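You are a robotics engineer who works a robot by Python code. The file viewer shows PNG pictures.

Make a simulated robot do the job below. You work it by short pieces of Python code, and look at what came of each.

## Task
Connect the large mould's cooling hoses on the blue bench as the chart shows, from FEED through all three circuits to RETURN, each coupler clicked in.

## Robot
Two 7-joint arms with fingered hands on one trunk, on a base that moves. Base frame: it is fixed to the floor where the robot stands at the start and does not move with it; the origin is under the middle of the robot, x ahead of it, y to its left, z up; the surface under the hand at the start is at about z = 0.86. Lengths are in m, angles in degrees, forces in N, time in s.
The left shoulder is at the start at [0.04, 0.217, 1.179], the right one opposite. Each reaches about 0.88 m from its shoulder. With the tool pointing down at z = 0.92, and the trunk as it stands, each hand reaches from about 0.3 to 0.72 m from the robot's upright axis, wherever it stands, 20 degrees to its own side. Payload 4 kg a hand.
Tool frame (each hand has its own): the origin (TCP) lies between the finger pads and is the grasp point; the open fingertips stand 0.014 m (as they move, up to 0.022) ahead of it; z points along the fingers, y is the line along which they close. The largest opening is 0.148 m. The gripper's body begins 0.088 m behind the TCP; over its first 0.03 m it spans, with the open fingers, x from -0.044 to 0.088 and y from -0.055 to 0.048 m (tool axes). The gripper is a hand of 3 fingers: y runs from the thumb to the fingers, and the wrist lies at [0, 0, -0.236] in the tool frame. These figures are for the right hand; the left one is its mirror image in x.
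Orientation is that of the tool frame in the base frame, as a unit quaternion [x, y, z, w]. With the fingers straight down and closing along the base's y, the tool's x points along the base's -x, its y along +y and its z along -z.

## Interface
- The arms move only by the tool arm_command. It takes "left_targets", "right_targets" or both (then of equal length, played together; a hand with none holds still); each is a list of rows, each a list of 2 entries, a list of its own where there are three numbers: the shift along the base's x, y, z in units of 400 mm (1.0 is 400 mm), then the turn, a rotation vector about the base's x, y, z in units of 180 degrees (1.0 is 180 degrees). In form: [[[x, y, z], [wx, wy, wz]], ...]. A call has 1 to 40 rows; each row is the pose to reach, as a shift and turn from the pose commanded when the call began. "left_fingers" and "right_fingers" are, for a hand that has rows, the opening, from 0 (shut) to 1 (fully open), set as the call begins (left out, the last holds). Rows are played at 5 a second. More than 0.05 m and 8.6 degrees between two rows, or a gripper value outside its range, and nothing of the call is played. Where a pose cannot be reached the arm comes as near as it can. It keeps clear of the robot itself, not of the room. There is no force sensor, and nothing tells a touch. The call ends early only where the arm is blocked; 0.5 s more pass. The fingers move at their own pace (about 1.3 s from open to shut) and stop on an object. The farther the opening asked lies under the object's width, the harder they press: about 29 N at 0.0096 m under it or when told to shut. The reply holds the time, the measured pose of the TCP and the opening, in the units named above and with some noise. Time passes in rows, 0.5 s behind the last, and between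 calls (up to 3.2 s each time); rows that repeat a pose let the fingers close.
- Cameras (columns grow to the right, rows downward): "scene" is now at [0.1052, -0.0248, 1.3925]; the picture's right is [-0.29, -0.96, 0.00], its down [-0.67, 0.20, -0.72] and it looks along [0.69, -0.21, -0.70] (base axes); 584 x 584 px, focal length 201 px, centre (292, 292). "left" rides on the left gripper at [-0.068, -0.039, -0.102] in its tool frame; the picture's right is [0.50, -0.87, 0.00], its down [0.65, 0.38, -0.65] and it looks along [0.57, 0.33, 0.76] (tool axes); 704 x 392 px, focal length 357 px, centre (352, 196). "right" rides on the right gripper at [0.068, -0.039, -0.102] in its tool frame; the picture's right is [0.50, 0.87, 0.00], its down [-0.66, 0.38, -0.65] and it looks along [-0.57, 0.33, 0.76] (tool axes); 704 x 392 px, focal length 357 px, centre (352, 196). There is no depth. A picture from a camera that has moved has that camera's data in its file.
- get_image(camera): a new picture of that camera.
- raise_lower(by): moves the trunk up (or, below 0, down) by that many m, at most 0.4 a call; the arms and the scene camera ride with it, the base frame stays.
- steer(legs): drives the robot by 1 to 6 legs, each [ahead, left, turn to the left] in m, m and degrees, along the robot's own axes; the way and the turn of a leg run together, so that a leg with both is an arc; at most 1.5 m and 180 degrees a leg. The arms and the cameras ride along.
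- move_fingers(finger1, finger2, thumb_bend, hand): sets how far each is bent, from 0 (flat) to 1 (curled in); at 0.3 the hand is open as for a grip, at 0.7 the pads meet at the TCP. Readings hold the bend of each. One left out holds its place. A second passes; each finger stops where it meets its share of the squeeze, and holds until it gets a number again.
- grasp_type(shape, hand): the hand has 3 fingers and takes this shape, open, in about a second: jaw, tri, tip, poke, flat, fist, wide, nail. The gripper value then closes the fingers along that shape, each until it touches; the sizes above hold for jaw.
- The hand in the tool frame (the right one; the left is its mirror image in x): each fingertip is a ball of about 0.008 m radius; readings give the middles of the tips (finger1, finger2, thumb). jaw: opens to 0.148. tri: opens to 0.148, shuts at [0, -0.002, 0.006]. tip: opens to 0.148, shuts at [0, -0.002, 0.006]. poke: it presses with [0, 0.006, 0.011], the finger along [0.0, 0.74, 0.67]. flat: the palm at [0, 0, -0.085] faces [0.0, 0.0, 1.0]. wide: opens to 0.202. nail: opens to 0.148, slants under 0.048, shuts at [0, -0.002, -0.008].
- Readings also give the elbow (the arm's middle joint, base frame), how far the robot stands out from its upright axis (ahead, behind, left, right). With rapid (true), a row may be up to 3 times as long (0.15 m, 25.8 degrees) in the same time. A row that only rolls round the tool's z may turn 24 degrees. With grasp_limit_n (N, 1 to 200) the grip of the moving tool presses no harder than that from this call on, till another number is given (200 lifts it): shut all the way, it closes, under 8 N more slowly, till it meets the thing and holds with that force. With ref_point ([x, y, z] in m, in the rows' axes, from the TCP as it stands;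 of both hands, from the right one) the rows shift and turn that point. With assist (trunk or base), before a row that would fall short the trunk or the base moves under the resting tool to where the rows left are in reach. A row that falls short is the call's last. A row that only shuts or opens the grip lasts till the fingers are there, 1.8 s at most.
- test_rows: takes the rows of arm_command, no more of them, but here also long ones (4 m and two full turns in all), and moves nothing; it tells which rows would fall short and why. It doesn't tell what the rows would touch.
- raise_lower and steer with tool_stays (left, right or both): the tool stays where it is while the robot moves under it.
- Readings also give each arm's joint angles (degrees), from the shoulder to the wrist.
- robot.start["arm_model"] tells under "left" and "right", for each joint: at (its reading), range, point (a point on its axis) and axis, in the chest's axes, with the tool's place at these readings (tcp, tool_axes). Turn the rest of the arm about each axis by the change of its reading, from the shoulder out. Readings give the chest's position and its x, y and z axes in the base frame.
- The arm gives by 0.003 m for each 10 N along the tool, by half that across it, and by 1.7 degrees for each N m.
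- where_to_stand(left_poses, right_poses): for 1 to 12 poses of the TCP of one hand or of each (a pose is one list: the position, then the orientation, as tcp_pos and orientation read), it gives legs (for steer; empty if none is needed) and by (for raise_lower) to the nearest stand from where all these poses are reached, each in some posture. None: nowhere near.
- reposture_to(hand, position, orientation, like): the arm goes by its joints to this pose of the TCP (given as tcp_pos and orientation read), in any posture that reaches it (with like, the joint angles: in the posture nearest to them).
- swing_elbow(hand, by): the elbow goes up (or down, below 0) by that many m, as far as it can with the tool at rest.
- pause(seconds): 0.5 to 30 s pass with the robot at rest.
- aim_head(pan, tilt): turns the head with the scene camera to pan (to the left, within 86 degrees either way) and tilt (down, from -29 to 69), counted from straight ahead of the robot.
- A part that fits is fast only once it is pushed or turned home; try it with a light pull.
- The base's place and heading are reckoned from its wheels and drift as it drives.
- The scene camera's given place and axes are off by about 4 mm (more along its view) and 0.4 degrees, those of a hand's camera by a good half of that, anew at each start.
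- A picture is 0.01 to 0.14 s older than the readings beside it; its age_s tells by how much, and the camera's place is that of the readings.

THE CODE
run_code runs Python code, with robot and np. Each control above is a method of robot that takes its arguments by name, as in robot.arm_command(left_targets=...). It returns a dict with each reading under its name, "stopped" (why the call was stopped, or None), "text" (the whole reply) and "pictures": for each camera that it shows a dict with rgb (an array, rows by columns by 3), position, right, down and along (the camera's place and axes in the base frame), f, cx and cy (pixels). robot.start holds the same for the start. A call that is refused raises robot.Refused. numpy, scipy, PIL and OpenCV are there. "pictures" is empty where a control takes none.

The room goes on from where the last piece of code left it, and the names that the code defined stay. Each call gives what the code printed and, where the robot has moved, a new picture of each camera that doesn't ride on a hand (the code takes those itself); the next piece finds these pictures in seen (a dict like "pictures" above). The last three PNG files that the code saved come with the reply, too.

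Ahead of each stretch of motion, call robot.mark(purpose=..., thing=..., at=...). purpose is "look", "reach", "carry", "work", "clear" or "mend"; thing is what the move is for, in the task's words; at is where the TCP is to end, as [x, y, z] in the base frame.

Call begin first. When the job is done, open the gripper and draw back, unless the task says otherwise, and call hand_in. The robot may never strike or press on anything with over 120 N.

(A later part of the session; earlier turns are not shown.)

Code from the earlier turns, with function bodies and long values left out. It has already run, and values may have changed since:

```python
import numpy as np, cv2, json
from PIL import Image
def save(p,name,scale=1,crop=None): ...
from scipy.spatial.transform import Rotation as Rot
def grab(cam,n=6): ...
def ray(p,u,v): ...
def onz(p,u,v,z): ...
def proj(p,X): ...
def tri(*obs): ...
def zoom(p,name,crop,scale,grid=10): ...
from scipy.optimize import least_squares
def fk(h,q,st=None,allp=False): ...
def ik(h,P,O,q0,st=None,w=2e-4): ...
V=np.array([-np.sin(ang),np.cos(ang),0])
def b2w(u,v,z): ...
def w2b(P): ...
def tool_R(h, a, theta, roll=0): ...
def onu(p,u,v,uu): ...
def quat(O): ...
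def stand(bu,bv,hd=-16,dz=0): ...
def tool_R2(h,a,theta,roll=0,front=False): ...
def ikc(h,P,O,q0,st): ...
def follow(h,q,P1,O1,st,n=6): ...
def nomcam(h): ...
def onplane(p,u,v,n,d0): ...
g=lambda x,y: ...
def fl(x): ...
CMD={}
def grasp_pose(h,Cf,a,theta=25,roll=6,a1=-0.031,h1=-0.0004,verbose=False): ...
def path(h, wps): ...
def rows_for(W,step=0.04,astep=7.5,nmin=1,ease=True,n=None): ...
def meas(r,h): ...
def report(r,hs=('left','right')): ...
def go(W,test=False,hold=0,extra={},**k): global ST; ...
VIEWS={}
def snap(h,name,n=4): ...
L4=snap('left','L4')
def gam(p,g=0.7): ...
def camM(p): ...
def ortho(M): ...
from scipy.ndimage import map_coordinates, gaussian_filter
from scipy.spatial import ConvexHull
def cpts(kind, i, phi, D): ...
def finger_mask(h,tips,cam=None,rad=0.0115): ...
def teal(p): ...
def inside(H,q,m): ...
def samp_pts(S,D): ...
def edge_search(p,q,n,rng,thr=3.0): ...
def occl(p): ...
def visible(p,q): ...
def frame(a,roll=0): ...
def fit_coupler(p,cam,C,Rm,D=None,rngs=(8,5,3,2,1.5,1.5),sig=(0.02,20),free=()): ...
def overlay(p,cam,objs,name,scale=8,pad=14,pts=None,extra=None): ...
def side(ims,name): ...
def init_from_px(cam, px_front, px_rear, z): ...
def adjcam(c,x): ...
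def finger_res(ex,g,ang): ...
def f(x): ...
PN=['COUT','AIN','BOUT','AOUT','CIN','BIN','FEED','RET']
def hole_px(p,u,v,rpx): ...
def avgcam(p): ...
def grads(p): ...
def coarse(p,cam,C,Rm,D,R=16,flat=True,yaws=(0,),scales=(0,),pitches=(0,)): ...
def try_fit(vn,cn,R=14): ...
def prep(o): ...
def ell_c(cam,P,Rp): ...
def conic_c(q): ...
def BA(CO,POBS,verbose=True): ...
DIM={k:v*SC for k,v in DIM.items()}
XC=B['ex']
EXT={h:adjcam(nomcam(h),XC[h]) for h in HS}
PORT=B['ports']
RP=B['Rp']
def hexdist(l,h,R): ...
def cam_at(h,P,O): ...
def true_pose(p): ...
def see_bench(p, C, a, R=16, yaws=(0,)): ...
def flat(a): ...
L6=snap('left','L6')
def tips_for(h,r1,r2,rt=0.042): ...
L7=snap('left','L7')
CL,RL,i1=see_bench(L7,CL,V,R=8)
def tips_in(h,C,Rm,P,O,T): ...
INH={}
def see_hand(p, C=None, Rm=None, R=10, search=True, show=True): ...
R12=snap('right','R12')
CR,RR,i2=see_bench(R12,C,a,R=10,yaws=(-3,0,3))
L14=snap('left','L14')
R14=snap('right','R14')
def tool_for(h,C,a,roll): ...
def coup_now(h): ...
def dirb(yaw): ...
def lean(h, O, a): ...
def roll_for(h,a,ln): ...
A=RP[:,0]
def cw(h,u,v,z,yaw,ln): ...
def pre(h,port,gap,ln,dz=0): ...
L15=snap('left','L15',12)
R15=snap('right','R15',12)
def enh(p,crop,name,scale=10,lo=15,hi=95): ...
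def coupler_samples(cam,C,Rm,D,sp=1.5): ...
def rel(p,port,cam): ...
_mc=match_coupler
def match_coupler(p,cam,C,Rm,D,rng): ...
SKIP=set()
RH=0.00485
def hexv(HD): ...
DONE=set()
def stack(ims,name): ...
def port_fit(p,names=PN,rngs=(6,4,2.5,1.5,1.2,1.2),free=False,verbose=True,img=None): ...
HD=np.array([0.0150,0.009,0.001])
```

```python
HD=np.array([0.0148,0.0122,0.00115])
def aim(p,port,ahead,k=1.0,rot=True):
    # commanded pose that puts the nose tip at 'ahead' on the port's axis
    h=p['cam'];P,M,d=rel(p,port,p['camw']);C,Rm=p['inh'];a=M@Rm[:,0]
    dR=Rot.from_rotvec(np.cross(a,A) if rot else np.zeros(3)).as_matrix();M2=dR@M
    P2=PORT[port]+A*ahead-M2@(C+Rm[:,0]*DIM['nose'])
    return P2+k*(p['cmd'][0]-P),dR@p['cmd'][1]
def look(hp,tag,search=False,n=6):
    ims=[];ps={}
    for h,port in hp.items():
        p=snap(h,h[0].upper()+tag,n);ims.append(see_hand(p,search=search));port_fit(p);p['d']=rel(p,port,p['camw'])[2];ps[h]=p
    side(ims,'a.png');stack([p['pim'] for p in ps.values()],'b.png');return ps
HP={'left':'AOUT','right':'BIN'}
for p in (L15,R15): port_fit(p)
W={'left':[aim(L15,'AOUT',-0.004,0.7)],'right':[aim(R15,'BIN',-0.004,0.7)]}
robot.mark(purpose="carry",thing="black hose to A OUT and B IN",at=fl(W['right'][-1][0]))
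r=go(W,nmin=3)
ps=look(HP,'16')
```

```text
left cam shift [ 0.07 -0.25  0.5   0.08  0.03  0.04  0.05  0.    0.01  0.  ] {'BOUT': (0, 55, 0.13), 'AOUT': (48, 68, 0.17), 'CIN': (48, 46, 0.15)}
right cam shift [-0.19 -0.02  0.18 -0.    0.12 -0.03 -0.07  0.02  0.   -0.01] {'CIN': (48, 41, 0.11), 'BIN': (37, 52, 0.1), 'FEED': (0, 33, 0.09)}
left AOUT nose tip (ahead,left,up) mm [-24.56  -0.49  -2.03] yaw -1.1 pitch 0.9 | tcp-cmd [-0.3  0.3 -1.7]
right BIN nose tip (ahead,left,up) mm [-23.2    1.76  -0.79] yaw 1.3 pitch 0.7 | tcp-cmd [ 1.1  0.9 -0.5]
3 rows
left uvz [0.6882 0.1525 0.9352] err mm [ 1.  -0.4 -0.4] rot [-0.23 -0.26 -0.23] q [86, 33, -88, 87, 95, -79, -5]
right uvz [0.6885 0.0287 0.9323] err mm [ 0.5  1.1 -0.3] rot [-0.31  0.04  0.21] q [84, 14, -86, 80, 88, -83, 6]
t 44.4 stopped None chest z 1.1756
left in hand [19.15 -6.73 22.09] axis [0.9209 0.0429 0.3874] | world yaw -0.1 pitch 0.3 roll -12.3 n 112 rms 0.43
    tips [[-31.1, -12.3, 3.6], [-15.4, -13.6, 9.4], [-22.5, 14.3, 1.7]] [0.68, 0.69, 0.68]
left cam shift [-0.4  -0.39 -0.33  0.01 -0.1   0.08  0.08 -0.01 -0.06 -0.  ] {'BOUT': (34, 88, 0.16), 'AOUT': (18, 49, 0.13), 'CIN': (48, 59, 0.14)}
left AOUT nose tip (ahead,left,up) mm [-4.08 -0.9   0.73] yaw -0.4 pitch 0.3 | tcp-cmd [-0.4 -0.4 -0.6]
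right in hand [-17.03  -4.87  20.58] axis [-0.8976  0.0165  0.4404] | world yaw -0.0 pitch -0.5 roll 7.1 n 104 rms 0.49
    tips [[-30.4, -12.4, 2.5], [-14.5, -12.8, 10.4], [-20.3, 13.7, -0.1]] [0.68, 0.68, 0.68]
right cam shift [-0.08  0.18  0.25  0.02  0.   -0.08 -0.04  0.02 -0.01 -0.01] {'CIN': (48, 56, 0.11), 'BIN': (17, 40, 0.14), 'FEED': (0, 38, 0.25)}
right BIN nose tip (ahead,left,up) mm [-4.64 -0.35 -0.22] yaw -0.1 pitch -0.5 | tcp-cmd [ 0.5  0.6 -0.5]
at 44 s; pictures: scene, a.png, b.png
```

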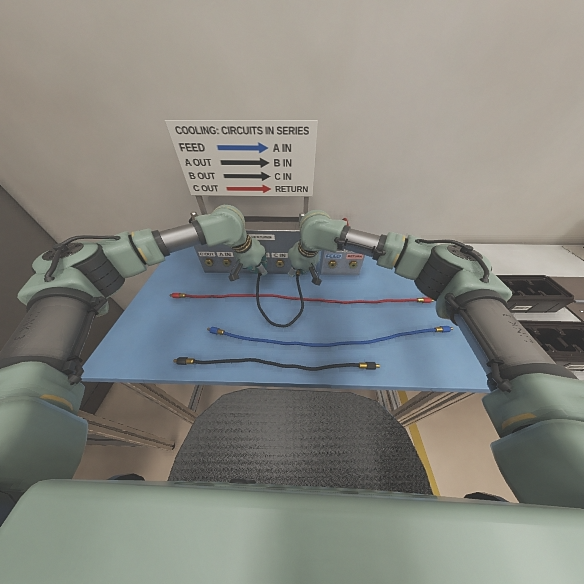

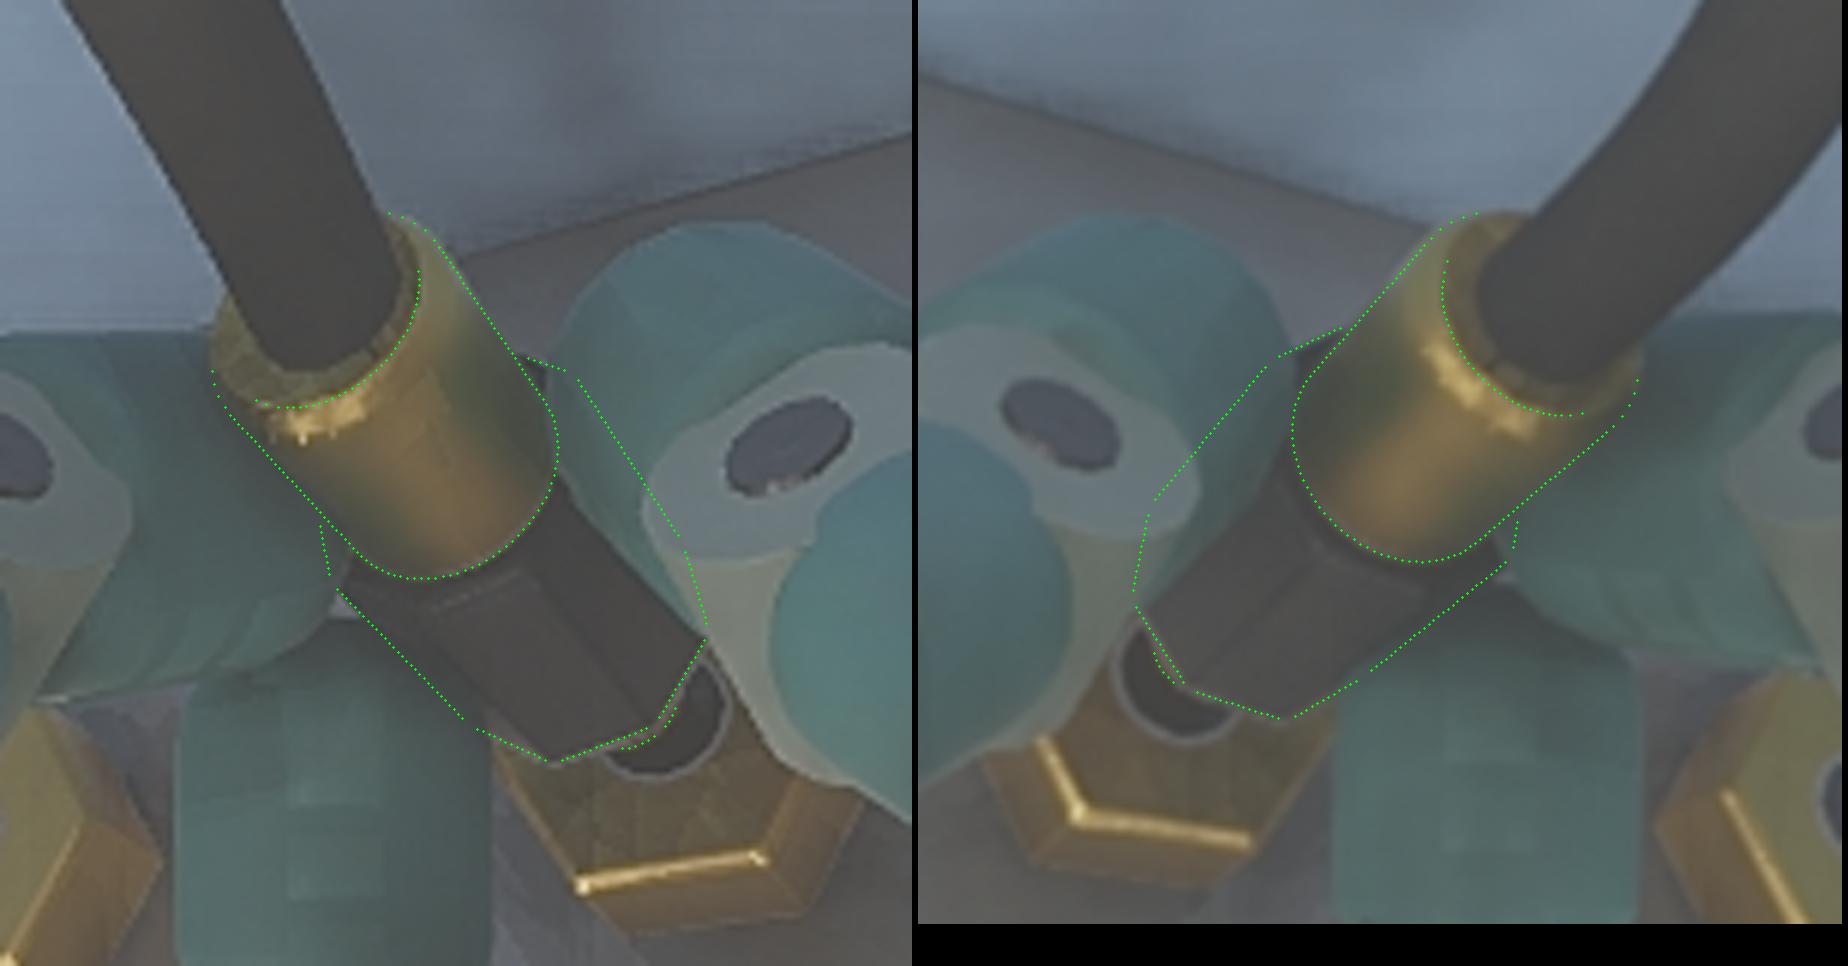

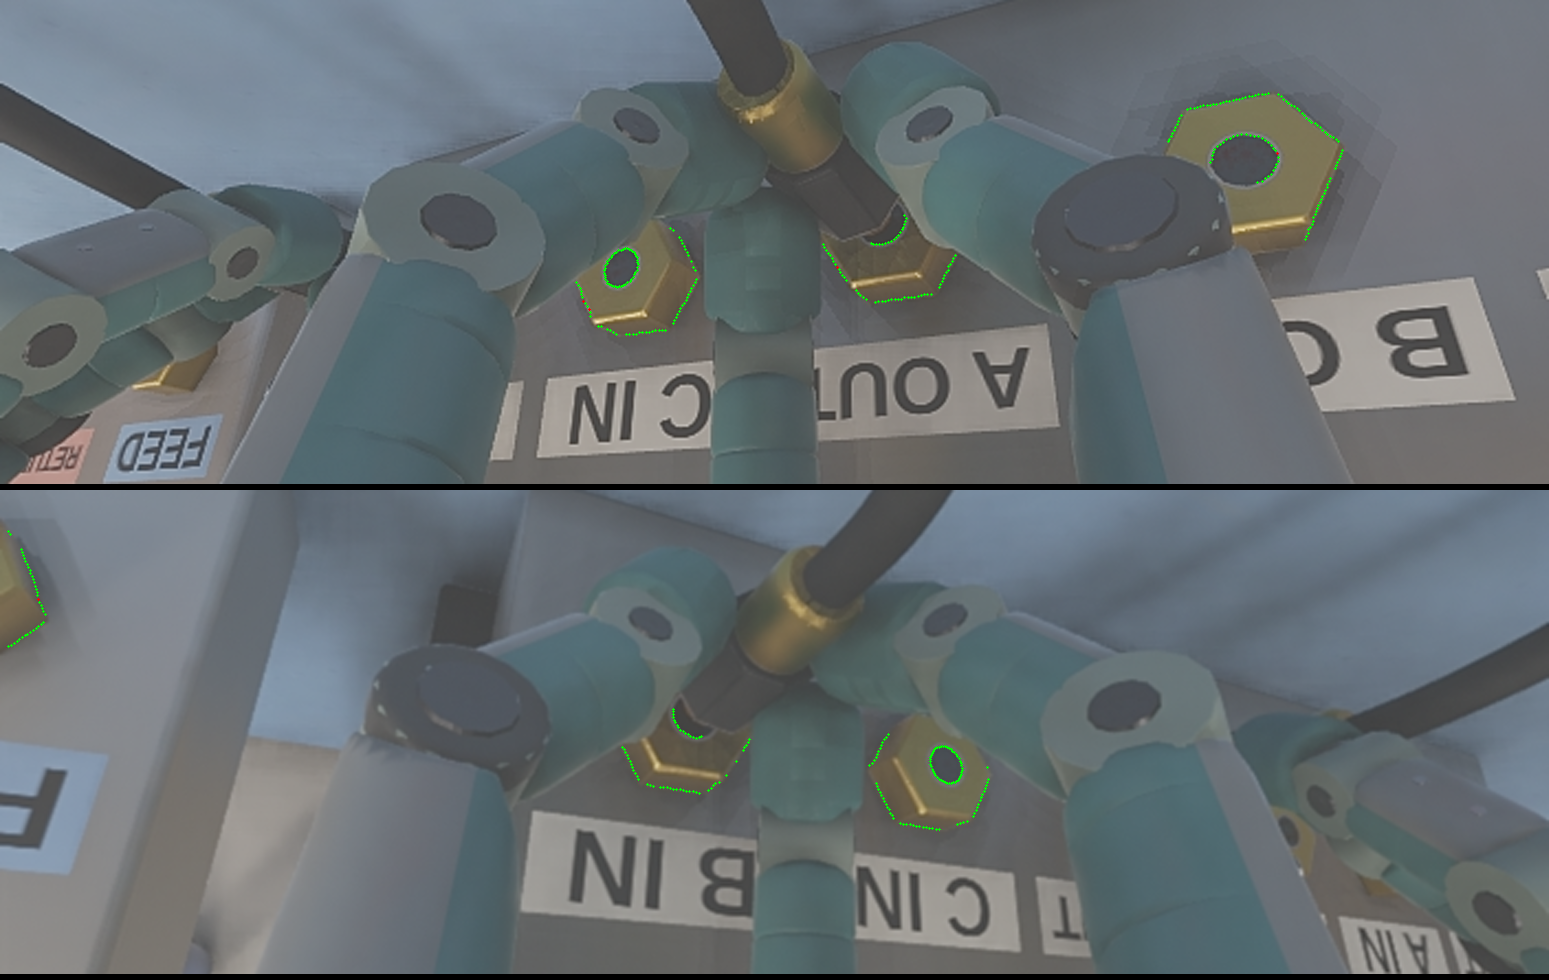

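```python
R16=ps['right'];L16=ps['left']
C1,R1_=R15['inh'];C2,R2_=R16['inh'];R16['inh']=INH['right']=(0.5*(C1+C2),ortho(R1_+R2_))
W={h:[aim(ps[h],HP[h],-0.002,1,False),aim(ps[h],HP[h],0.005,1,False)] for h in HP}
robot.mark(purpose="work",thing="black hose couplers into A OUT and B IN",at=fl(W['right'][-1][0]))
r=go(W,nmin=4,ease=False)
ps=look(HP,'17')
```

```text
left AOUT nose tip (ahead,left,up) mm [-4.08 -0.9   0.73] yaw -0.4 pitch 0.3 | tcp-cmd [-0.4 -0.4 -0.6]
left AOUT nose tip (ahead,left,up) mm [-4.08 -0.9   0.73] yaw -0.4 pitch 0.3 | tcp-cmd [-0.4 -0.4 -0.6]
right BIN nose tip (ahead,left,up) mm [-4.46 -0.14 -0.26] yaw -0.0 pitch -0.4 | tcp-cmd [ 0.5  0.6 -0.5]
right BIN nose tip (ahead,left,up) mm [-4.46 -0.14 -0.26] yaw -0.0 pitch -0.4 | tcp-cmd [ 0.5  0.6 -0.5]
4 rows
left uvz [0.6945 0.1544 0.9344] err mm [-1.8  0.6 -0.5] rot [-0.25 -0.15 -0.25] q [85, 32, -87, 85, 96, -78, -7]
right uvz [0.6949 0.0279 0.9333] err mm [-2.5  0.2  0.5] rot [-0.12  0.04  0.37] q [84, 13, -86, 77, 88, -83, 4]
t 45.6 stopped None chest z 1.1767
left in hand [18.6  -6.37 21.59] axis [0.922  0.0704 0.3807] | world yaw -1.5 pitch 0.9 roll -9.5 n 117 rms 0.5
    tips [[-31.6, -12.6, 3.8], [-15.4, -12.7, 10.1], [-22.2, 14.1, 0.9]] [0.68, 0.69, 0.68]
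left cam shift [-0.48  0.13 -0.11 -0.05 -0.05  0.07  0.11 -0.01 -0.01 -0.01] {'BOUT': (43, 96, 0.16), 'AOUT': (0, 41, 0.14), 'CIN': (25, 56, 0.11)}
left AOUT nose tip (ahead,left,up) mm [ 2.24 -0.21  0.65] yaw -1.7 pitch 1.0 | tcp-cmd [-2.4 -0.  -0.4]
right in hand [-16.99  -5.05  19.92] axis [-0.904   0.0175  0.4271] | world yaw -0.1 pitch 0.3 roll 6.5 n 100 rms 0.41
    tips [[-30.0, -12.6, 2.5], [-14.0, -13.0, 10.1], [-18.6, 13.5, -1.0]] [0.68, 0.68, 0.68]
right cam shift [ 0.38 -0.13 -0.22  0.15 -0.   -0.07 -0.01  0.01 -0.01 -0.  ] {'CIN': (25, 53, 0.12), 'BIN': (0, 29, 0.18), 'FEED': (0, 29, 0.19)}
right BIN nose tip (ahead,left,up) mm [ 2.13 -0.75  1.19] yaw -0.3 pitch 0.2 | tcp-cmd [-1.8  0.4  0. ]
at 46 s; pictures: scene, a.png, b.png
```

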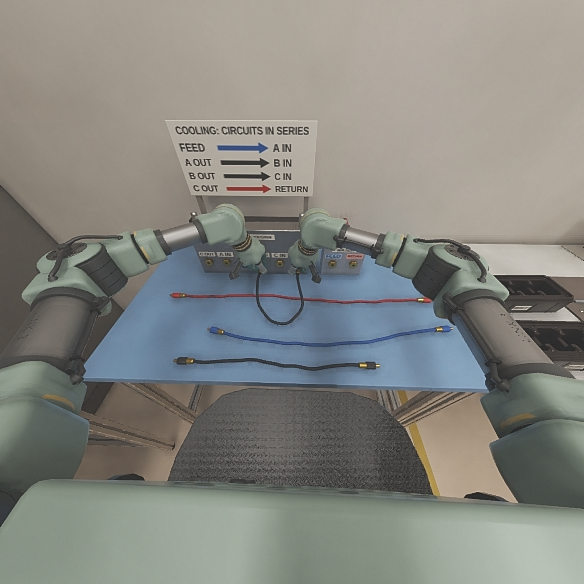

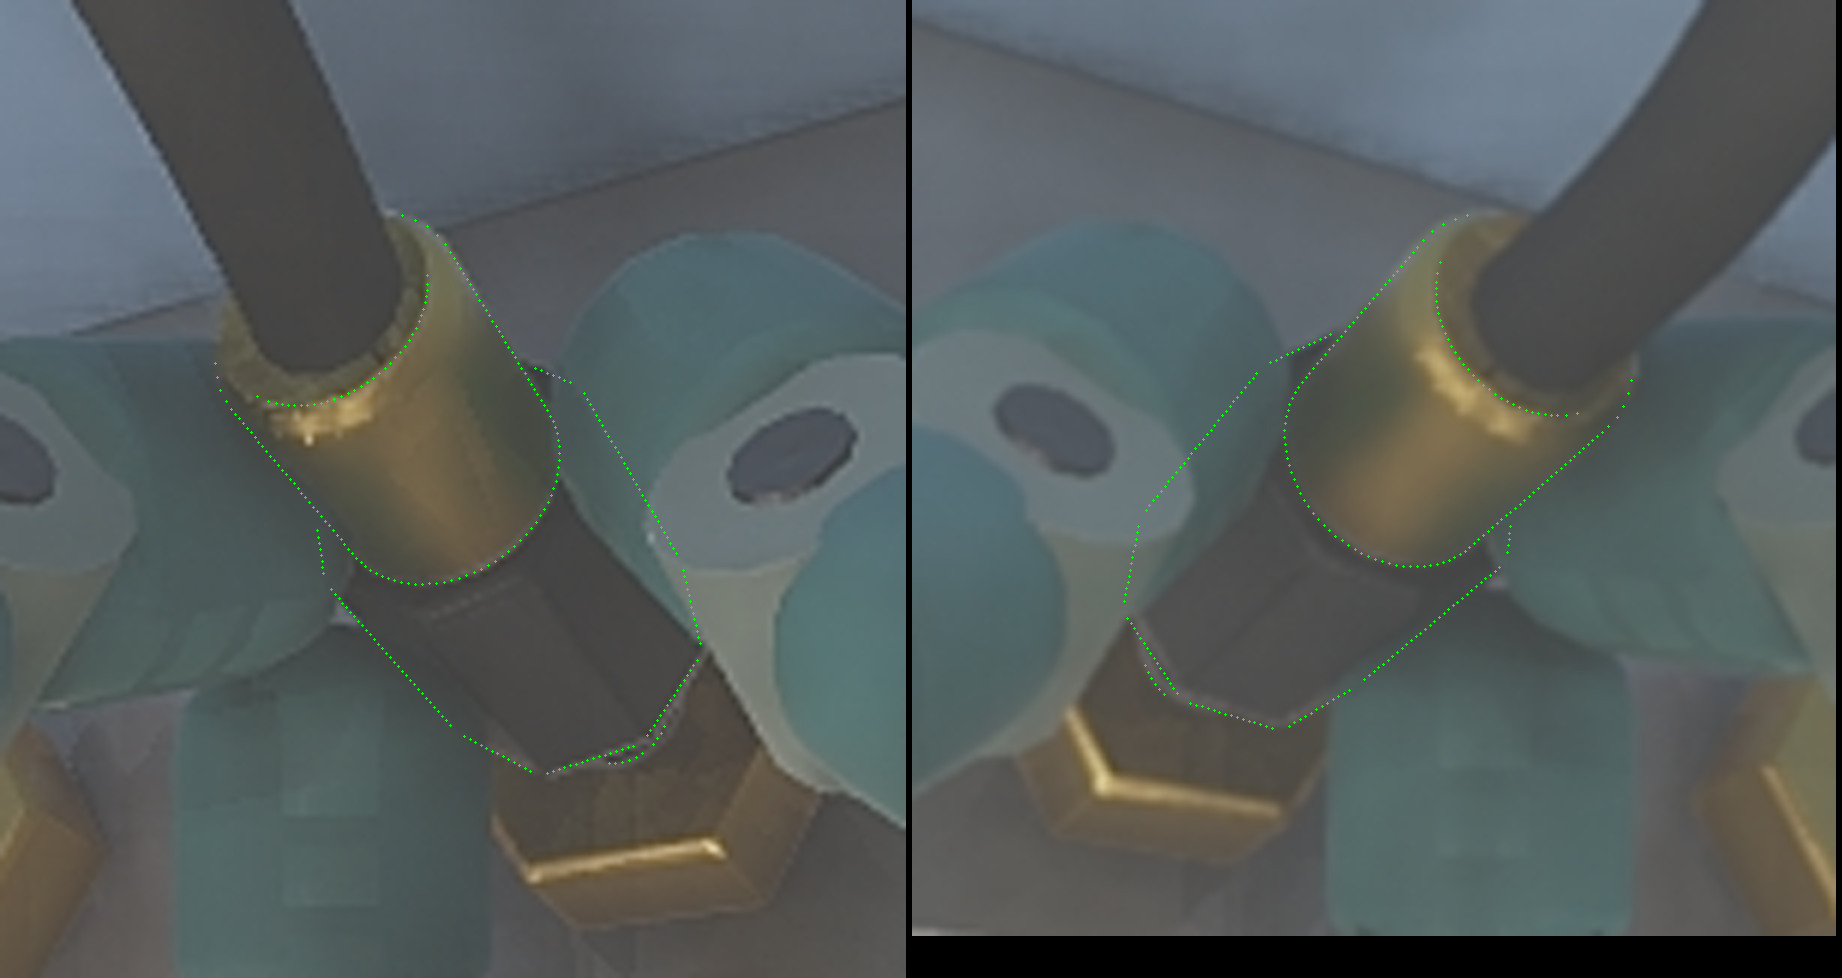

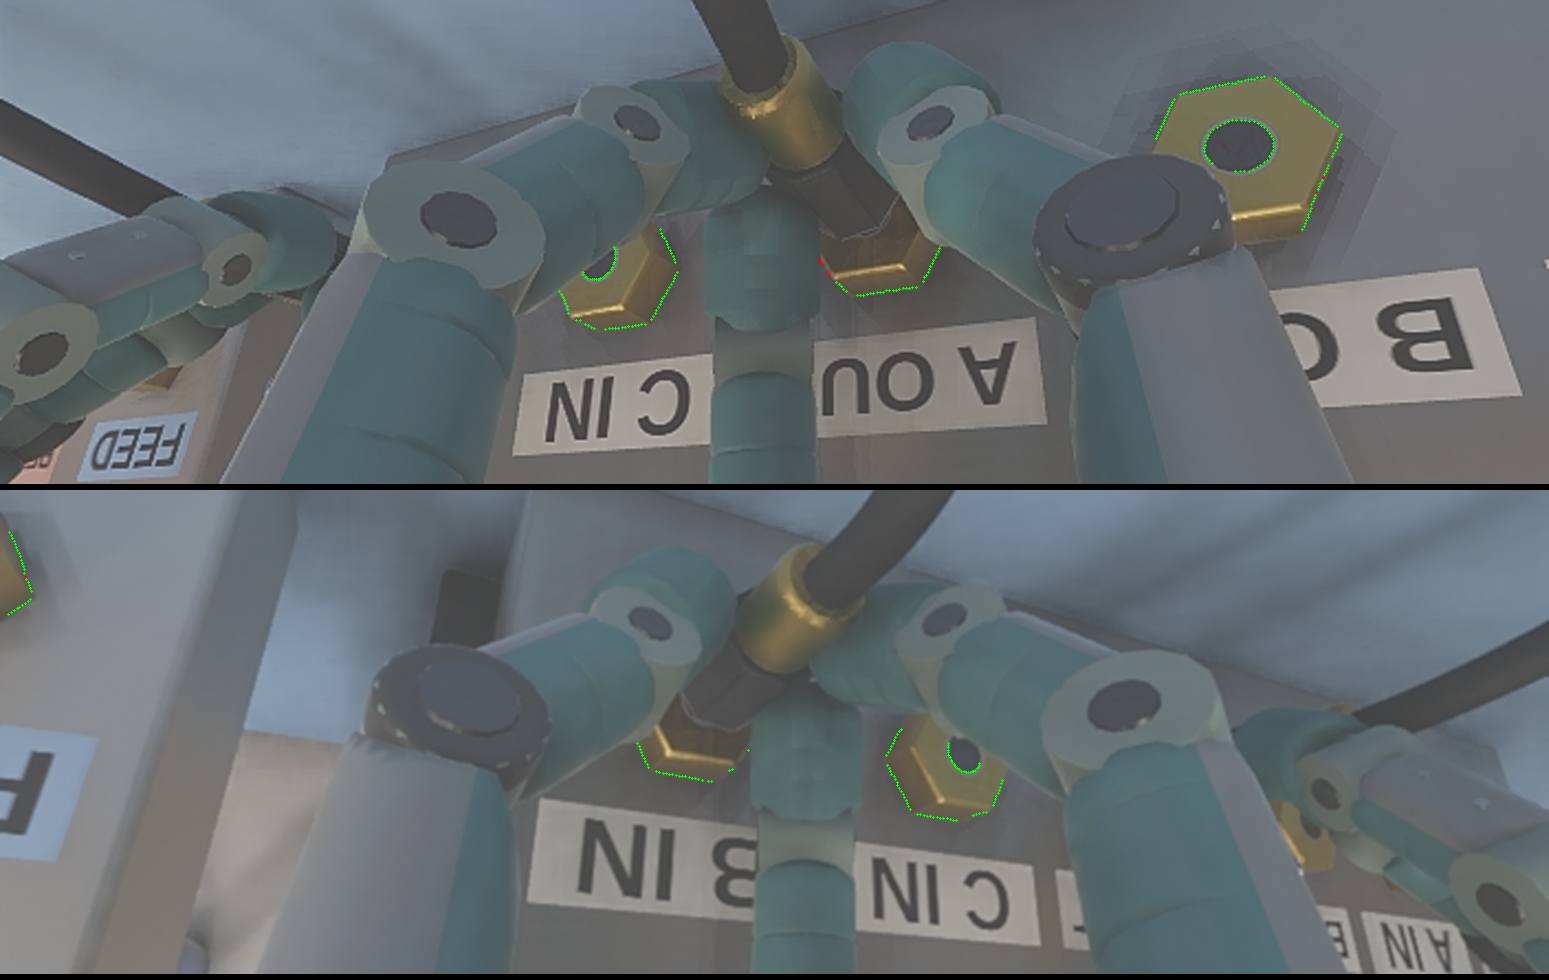

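```python
def push(d,hs=('left','right'),n=3,lat={},hold=0):
    W={h:[(CMD[h][0]+A*d+RP@np.r_[0,lat.get(h,(0,0))]*1e-3,CMD[h][1])] for h in hs}
    return go(W,nmin=n,ease=False,hold=hold)
robot.mark(purpose="work",thing="black hose couplers into A OUT and B IN",at=fl(CMD['right'][0]+A*0.006))
r=push(0.006)
ps=look(HP,'18')
```

```text
3 rows
left uvz [0.6981 0.1536 0.9352] err mm [-4.2 -0.3  0.3] rot [0.31 0.35 0.06] q [85, 31, -87, 82, 97, -79, -9]
right uvz [0.699  0.0276 0.9322] err mm [-4.5 -0.1 -0.6] rot [-0.19  0.17  0.13] q [84, 13, -85, 75, 89, -82, 2]
t 46.6 stopped None chest z 1.1768
left in hand [17.55 -6.84 20.91] axis [0.9216 0.0909 0.3774] | world yaw -2.5 pitch 0.9 roll -10.4 n 119 rms 0.45
    tips [[-30.4, -12.2, 3.3], [-15.5, -13.6, 9.6], [-21.1, 14.7, 0.7]] [0.68, 0.7, 0.68]
left cam shift [-0.31 -0.51 -0.26 -0.14 -0.05 -0.02  0.13 -0.02 -0.02 -0.01] {'BOUT': (48, 100, 0.16), 'AOUT': (0, 34, 0.2), 'CIN': (16, 57, 0.11)}
left AOUT nose tip (ahead,left,up) mm [ 5.63 -0.04  0.73] yaw -2.7 pitch 1.1 | tcp-cmd [-3.7 -0.3 -0.3]
right in hand [-16.5   -4.94  20.45] axis [-0.8995  0.0302  0.4358] | world yaw 0.6 pitch -0.2 roll 7.6 n 103 rms 0.46
    tips [[-29.7, -12.8, 2.7], [-13.8, -12.9, 9.1], [-18.6, 13.4, -0.2]] [0.68, 0.68, 0.68]
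right cam shift [ 0.24  0.97 -0.2  -0.    0.04 -0.07 -0.    0.   -0.   -0.  ] {'CIN': (14, 47, 0.08), 'BIN': (0, 30, 0.12), 'FEED': (0, 14, 0.23)}
right BIN nose tip (ahead,left,up) mm [ 6.59 -0.19  0.59] yaw 0.5 pitch -0.2 | tcp-cmd [-3.1  0.5  0.2]
at 47 s; pictures: scene, a.png, b.png
```

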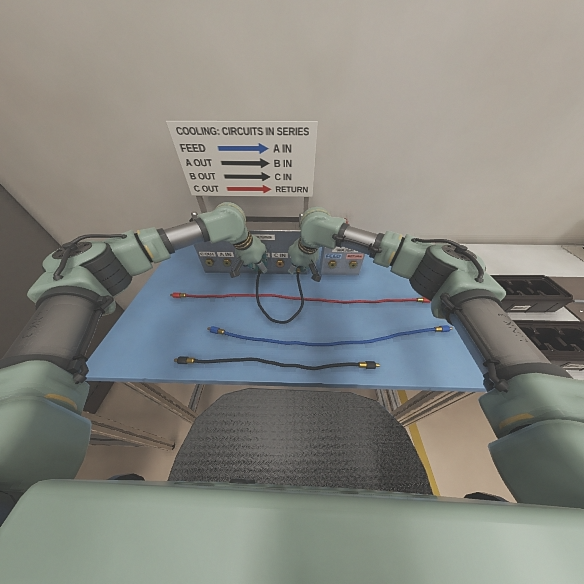

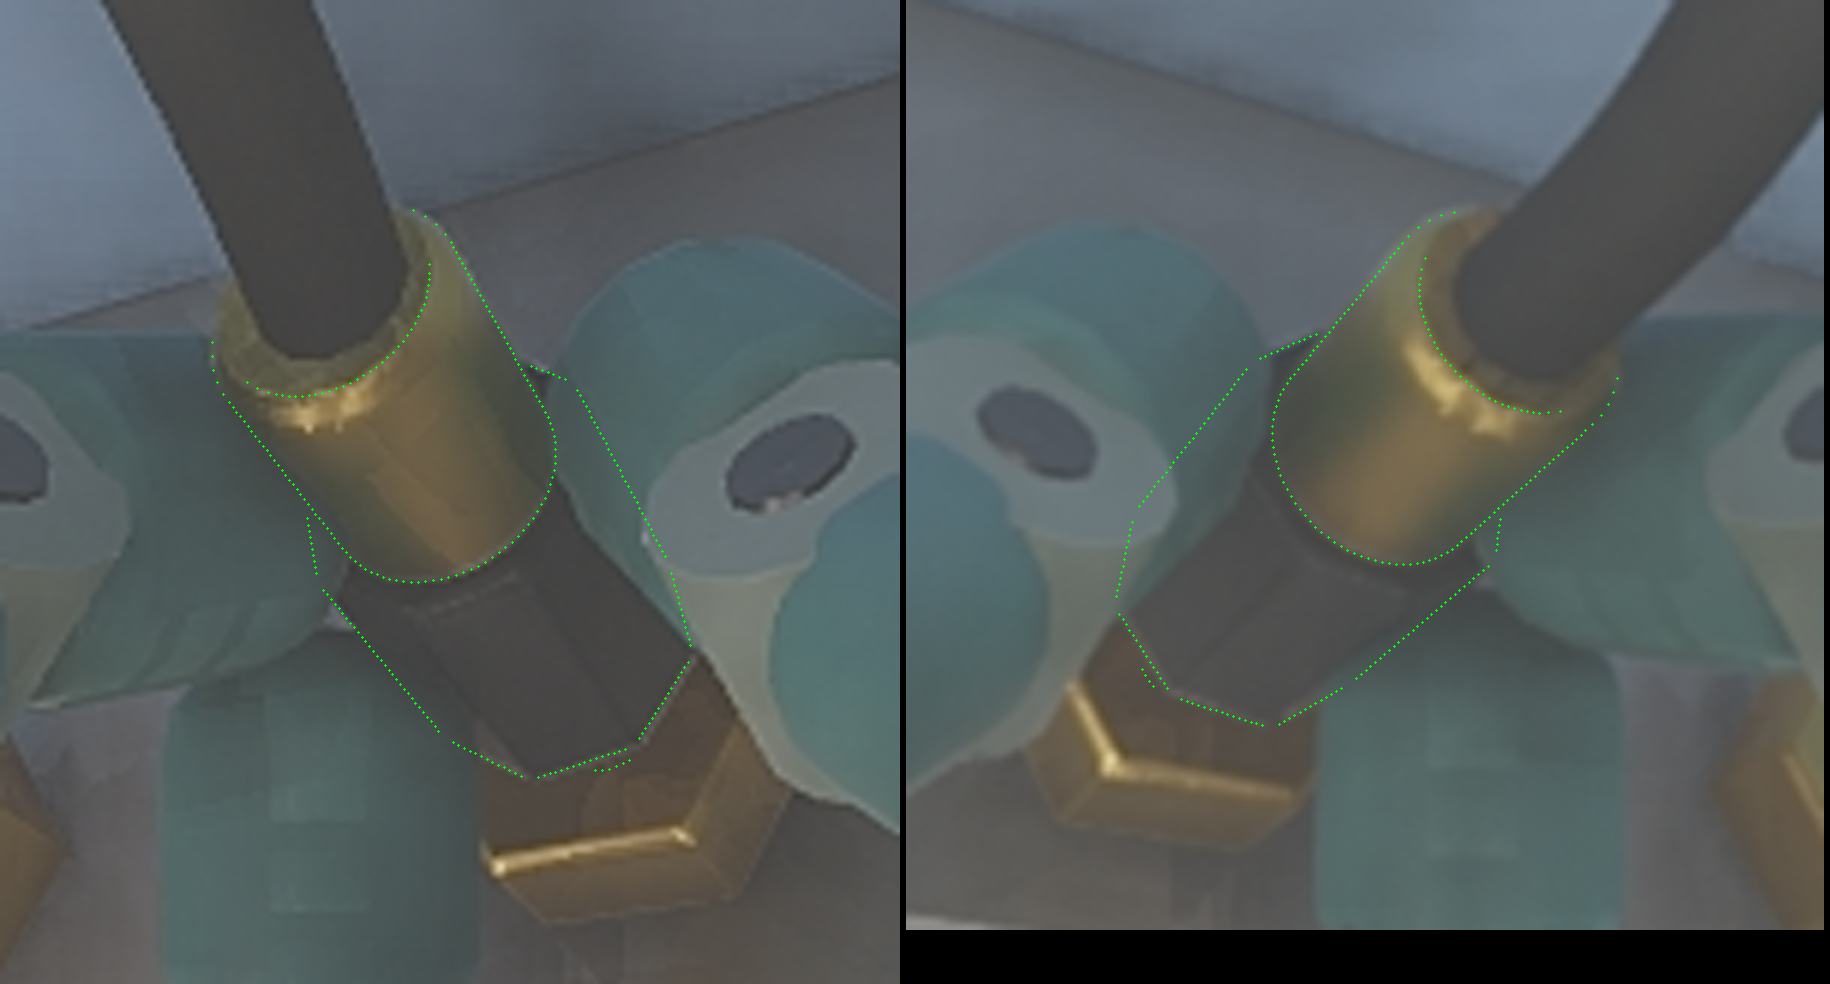

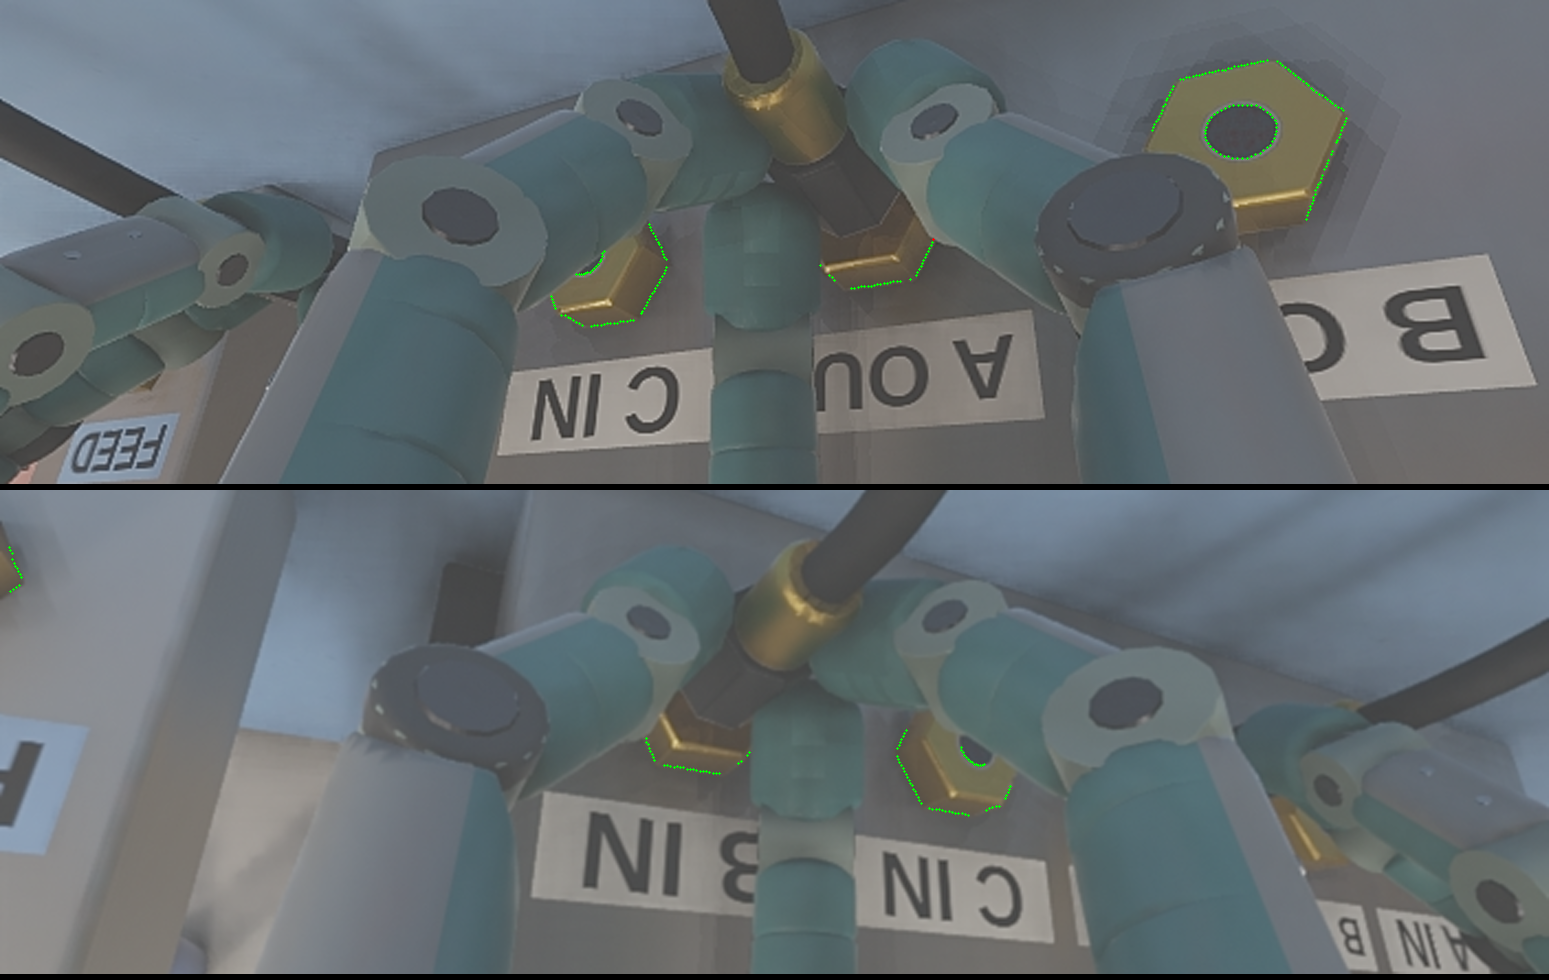

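```python
robot.mark(purpose="work",thing="black hose couplers into A OUT and B IN",at=fl(CMD['right'][0]+A*0.008))
r=push(0.008,n=4)
ps=look(HP,'19')
```

```text
4 rows
left uvz [0.7038 0.1531 0.9335] err mm [-6.5 -0.8 -1.4] rot [ 0.17  0.67 -0.11] q [85, 30, -87, 80, 98, -79, -10]
right uvz [0.7041 0.0285 0.9325] err mm [-7.3  0.7 -0.3] rot [-0.03  0.66  0.24] q [84, 12, -85, 72, 89, -82, 0]
t 47.8 stopped None chest z 1.1768
left in hand [12.69 -8.22 18.45] axis [0.9064 0.1127 0.4071] | world yaw -4.2 pitch -0.9 roll -9.9 n 95 rms 0.48
    tips [[-27.0, -13.0, 1.2], [-12.8, -14.5, 8.7], [-15.8, 13.4, -0.3]] [0.67, 0.71, 0.68]
left cam shift [-1.1   0.11 -1.23  0.01  0.03  0.14  0.13 -0.03 -0.01 -0.  ] {'BOUT': (48, 109, 0.15), 'AOUT': (0, 39, 0.19), 'CIN': (17, 50, 0.11)}
left AOUT nose tip (ahead,left,up) mm [ 4.79  0.55 -0.06] yaw -4.4 pitch -0.9 | tcp-cmd [-6.9 -0.6 -0.7]
right in hand [-12.29  -6.55  18.23] axis [-0.8854  0.0438  0.4627] | world yaw 1.8 pitch -2.1 roll 7.2 n 81 rms 0.42
    tips [[-26.3, -13.7, 1.1], [-11.4, -13.8, 8.7], [-14.0, 11.7, -0.7]] [0.67, 0.7, 0.68]
right cam shift [ 0.43 -0.14 -0.68  0.03  0.04 -0.03 -0.   -0.   -0.01 -0.  ] {'CIN': (19, 51, 0.11), 'BIN': (0, 29, 0.12)}
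right BIN nose tip (ahead,left,up) mm [ 6.46 -0.89 -0.14] yaw 1.7 pitch -2.1 | tcp-cmd [-6.4  1.1  0.1]
at 48 s; pictures: scene, a.png, b.png
```

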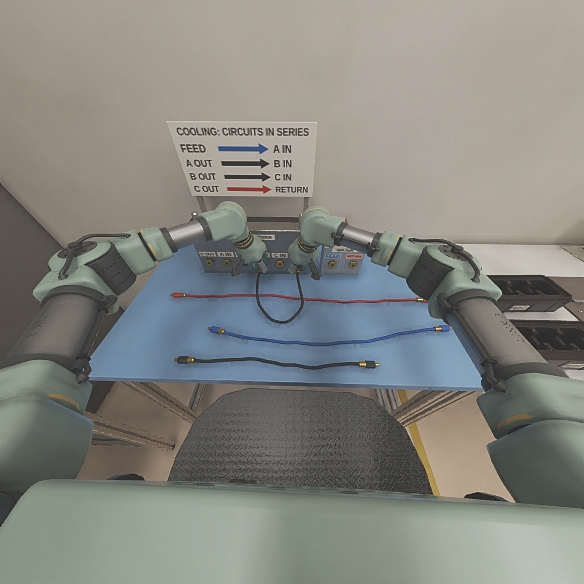

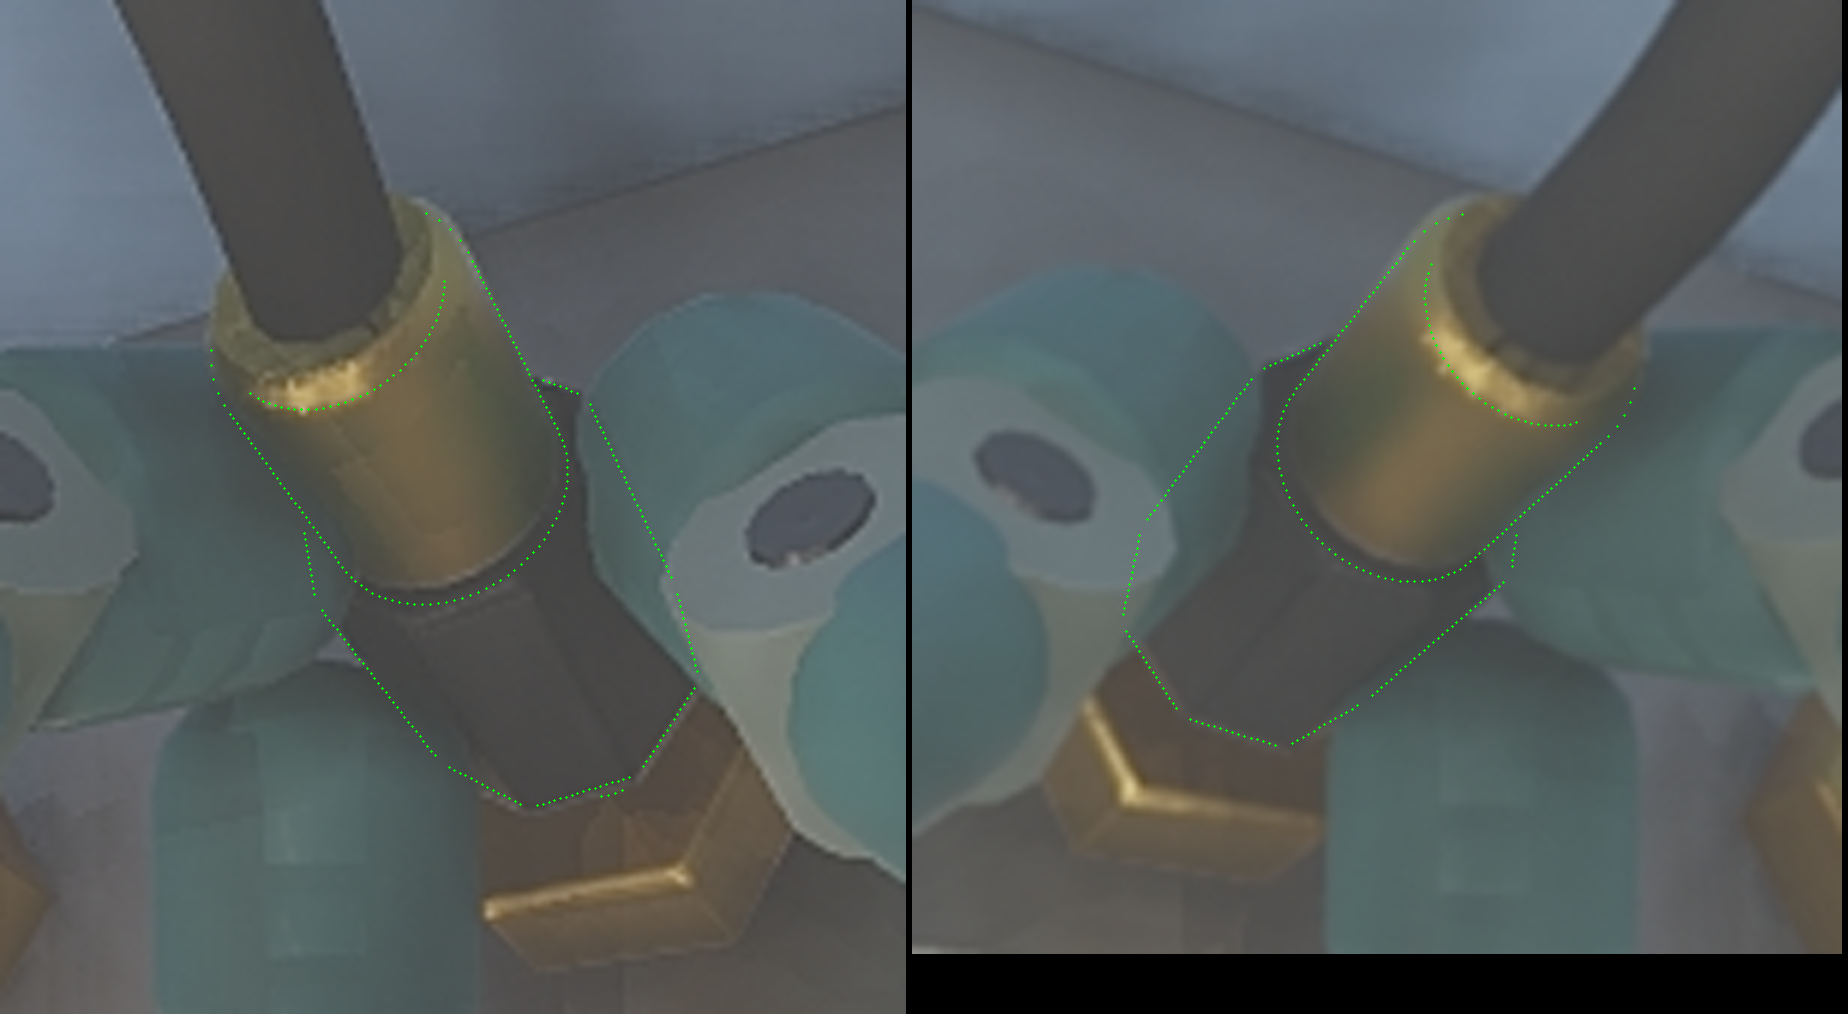

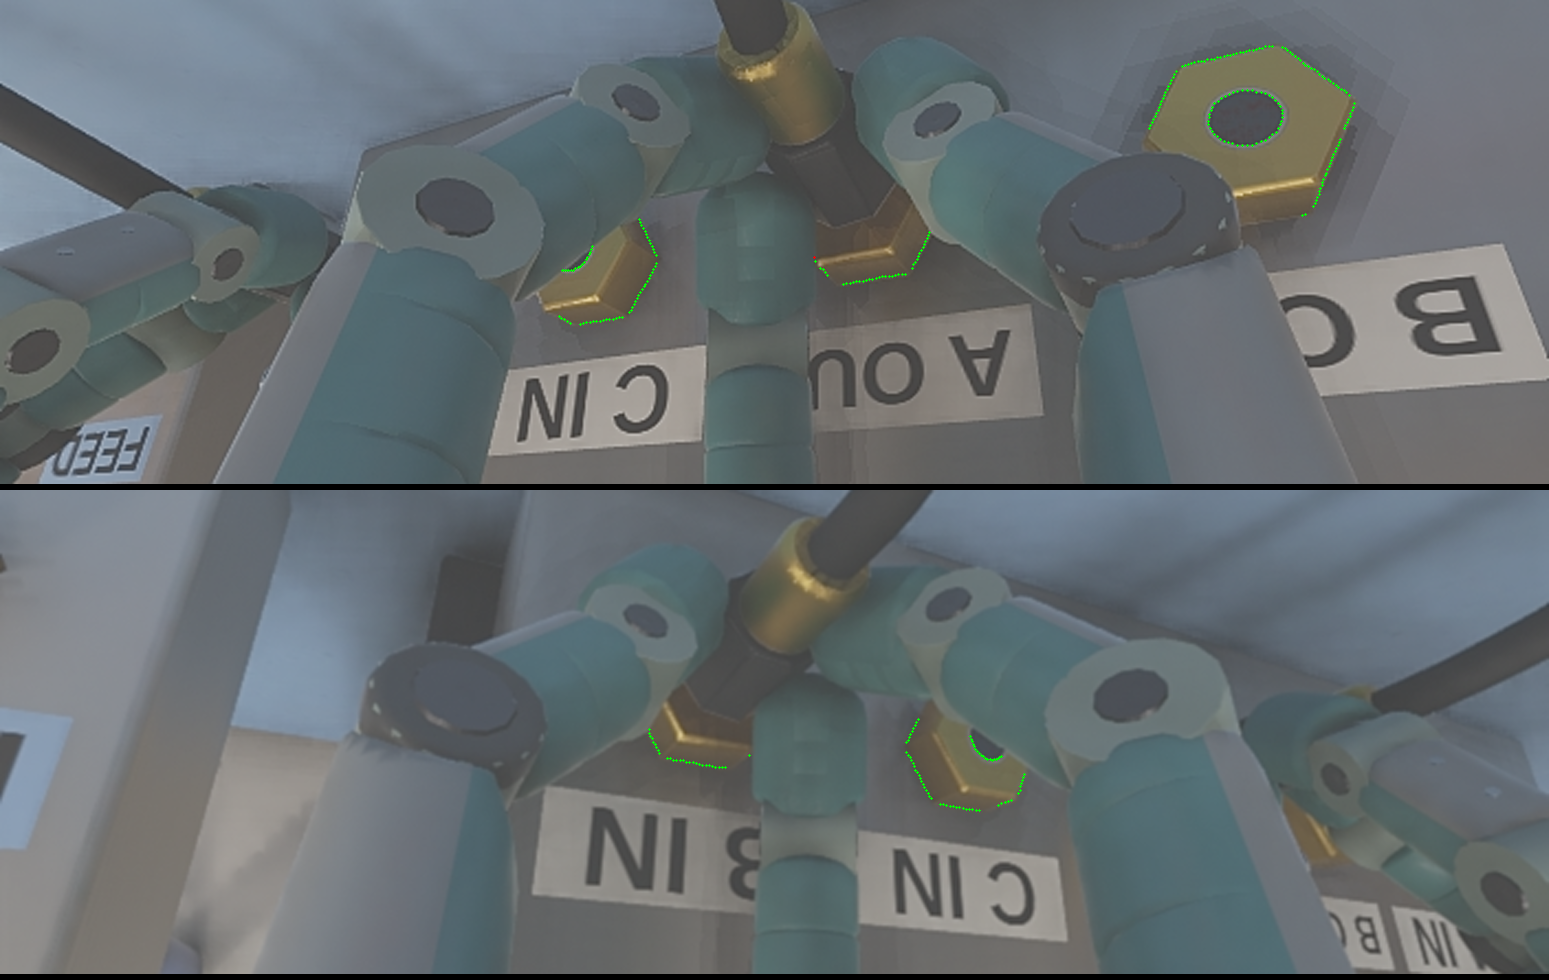

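```python
print(r['text'])
ims=[]
for h in HP:
    p=ps[h];C,Rm=INH[h];INH[h]=(C-Rm[:,0]*0.001,Rm);ims.append(see_hand(p,R=8));rel(p,HP[h],p['camw'])
side(ims,'a.png')
for t in ('16','17','18','19'):
    s_=VIEWS['L'+t]['st'];print(t,w2b(s_['chest position']),s_['chest axes'][2],s_['robot x, y, heading'],s_['left_fingertips'],s_['right_fingertips'])
enh(ps['left'],(315,75,435,215),'l.png',8);enh(ps['right'],(285,80,405,220),'r.png',8)
```

```text
time_s: 47.8
left_tcp_pos: [0.7187, -0.0468, 0.9335]
left_orientation: [0.972, -0.092, 0.172, 0.134]
left_gripper_width: 0.0138
left_shape: fingers
left_bend: [0.67, 0.71, 0.68]
left_fingertips: [[-0.013, 0.0017, 0.0065], [0.0028, 0.0052, 0.0054], [-0.0001, -0.0233, 0.0122]]
left_joint angles: [85.2, 30.0, -86.9, 79.6, 98.0, -79.1, -10.3]
left_elbow: [0.5062, 0.2664, 1.1507]
right_tcp_pos: [0.6847, -0.1667, 0.9325]
right_orientation: [0.169, 0.956, 0.077, 0.227]
right_gripper_width: 0.0141
right_shape: fingers
right_bend: [0.67, 0.7, 0.68]
right_fingertips: [[0.0117, 0.006, 0.006], [-0.005, 0.0076, 0.0062], [-0.0006, -0.0189, 0.0116]]
right_joint angles: [83.5, 11.6, -84.9, 72.3, 89.4, -81.9, 0.2]
right_elbow: [0.3517, -0.356, 1.1432]
left joints allow a turn about the tool's z of: [160.0, -180.0]
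right joints allow a turn about the tool's z of: [170.0, -170.0]
trunk travel left (down, up): [-0.35, 0.156]
robot x, y, heading: [0.0422, 0.0107, -16.5]
stands out: [0.697, 0.276, 0.443, 0.329]
chest position: [0.0436, 0.0101, 1.1768]
chest axes: [[0.959, -0.2834, -0.0008], [0.2834, 0.959, -0.0005], [0.0009, 0.0003, 1.0]]
head pan, tilt: [2.1, 46.0]
left in hand [12.71 -8.22 18.4 ] axis [0.9069 0.1125 0.406 ] | world yaw -4.2 pitch -0.8 roll -10.7 n 92 rms 0.45
    tips [[-27.0, -13.0, 1.0], [-12.8, -14.6, 8.5], [-15.8, 13.4, -0.2]] [0.67, 0.71, 0.68]
left AOUT nose tip (ahead,left,up) mm [4.79 0.57 0.  ] yaw -4.4 pitch -0.8 | tcp-cmd [-6.9 -0.6 -0.7]
right in hand [-13.16  -7.61  11.14] axis [-0.9296  0.0442  0.366 ] | world yaw 0.5 pitch 3.9 roll -0.7 n 70 rms 0.46
    tips [[-24.4, -15.3, -0.8], [-8.7, -14.8, 5.2], [-12.0, 9.3, -7.4]] [0.67, 0.7, 0.68]
right BIN nose tip (ahead,left,up) mm [ 4.2  -3.65  7.43] yaw 0.4 pitch 3.9 | tcp-cmd [-6.4  1.1  0.1]
16 [0.0461 0.023  1.1756] [0.0055, -0.0009, 1.0] [0.0423, 0.0106, -16.5] [[-0.0087, 0.0043, 0.0068], [0.008, 0.0064, 0.0075], [-0.0002, -0.0219, 0.0118]] [[0.0099, 0.0072, 0.006], [-0.0078, 0.0087, 0.006], [0.0004, -0.0188, 0.0106]]
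17 [0.0438 0.0224 1.1767] [0.0045, -0.0007, 1.0] [0.0423, 0.0106, -16.5] [[-0.0103, 0.0042, 0.0065], [0.007, 0.0059, 0.0069], [-0.0002, -0.0219, 0.0118]] [[0.0099, 0.0072, 0.006], [-0.0078, 0.0087, 0.006], [-0.0006, -0.0189, 0.0116]]
18 [0.0428 0.0219 1.1768] [0.0029, -0.0001, 1.0] [0.0422, 0.0107, -16.5] [[-0.0105, 0.0027, 0.0065], [0.0055, 0.0057, 0.0063], [-0.0001, -0.0233, 0.0122]] [[0.0099, 0.0072, 0.006], [-0.0071, 0.0083, 0.0072], [-0.0006, -0.0189, 0.0116]]
19 [0.0391 0.0217 1.1768] [0.0009, 0.0003, 1.0] [0.0422, 0.0107, -16.5] [[-0.013, 0.0017, 0.0065], [0.0028, 0.0052, 0.0054], [-0.0001, -0.0233, 0.0122]] [[0.0117, 0.006, 0.006], [-0.005, 0.0076, 0.0062], [-0.0006, -0.0189, 0.0116]]
at 48 s; pictures: a.png, l.png, r.png
```

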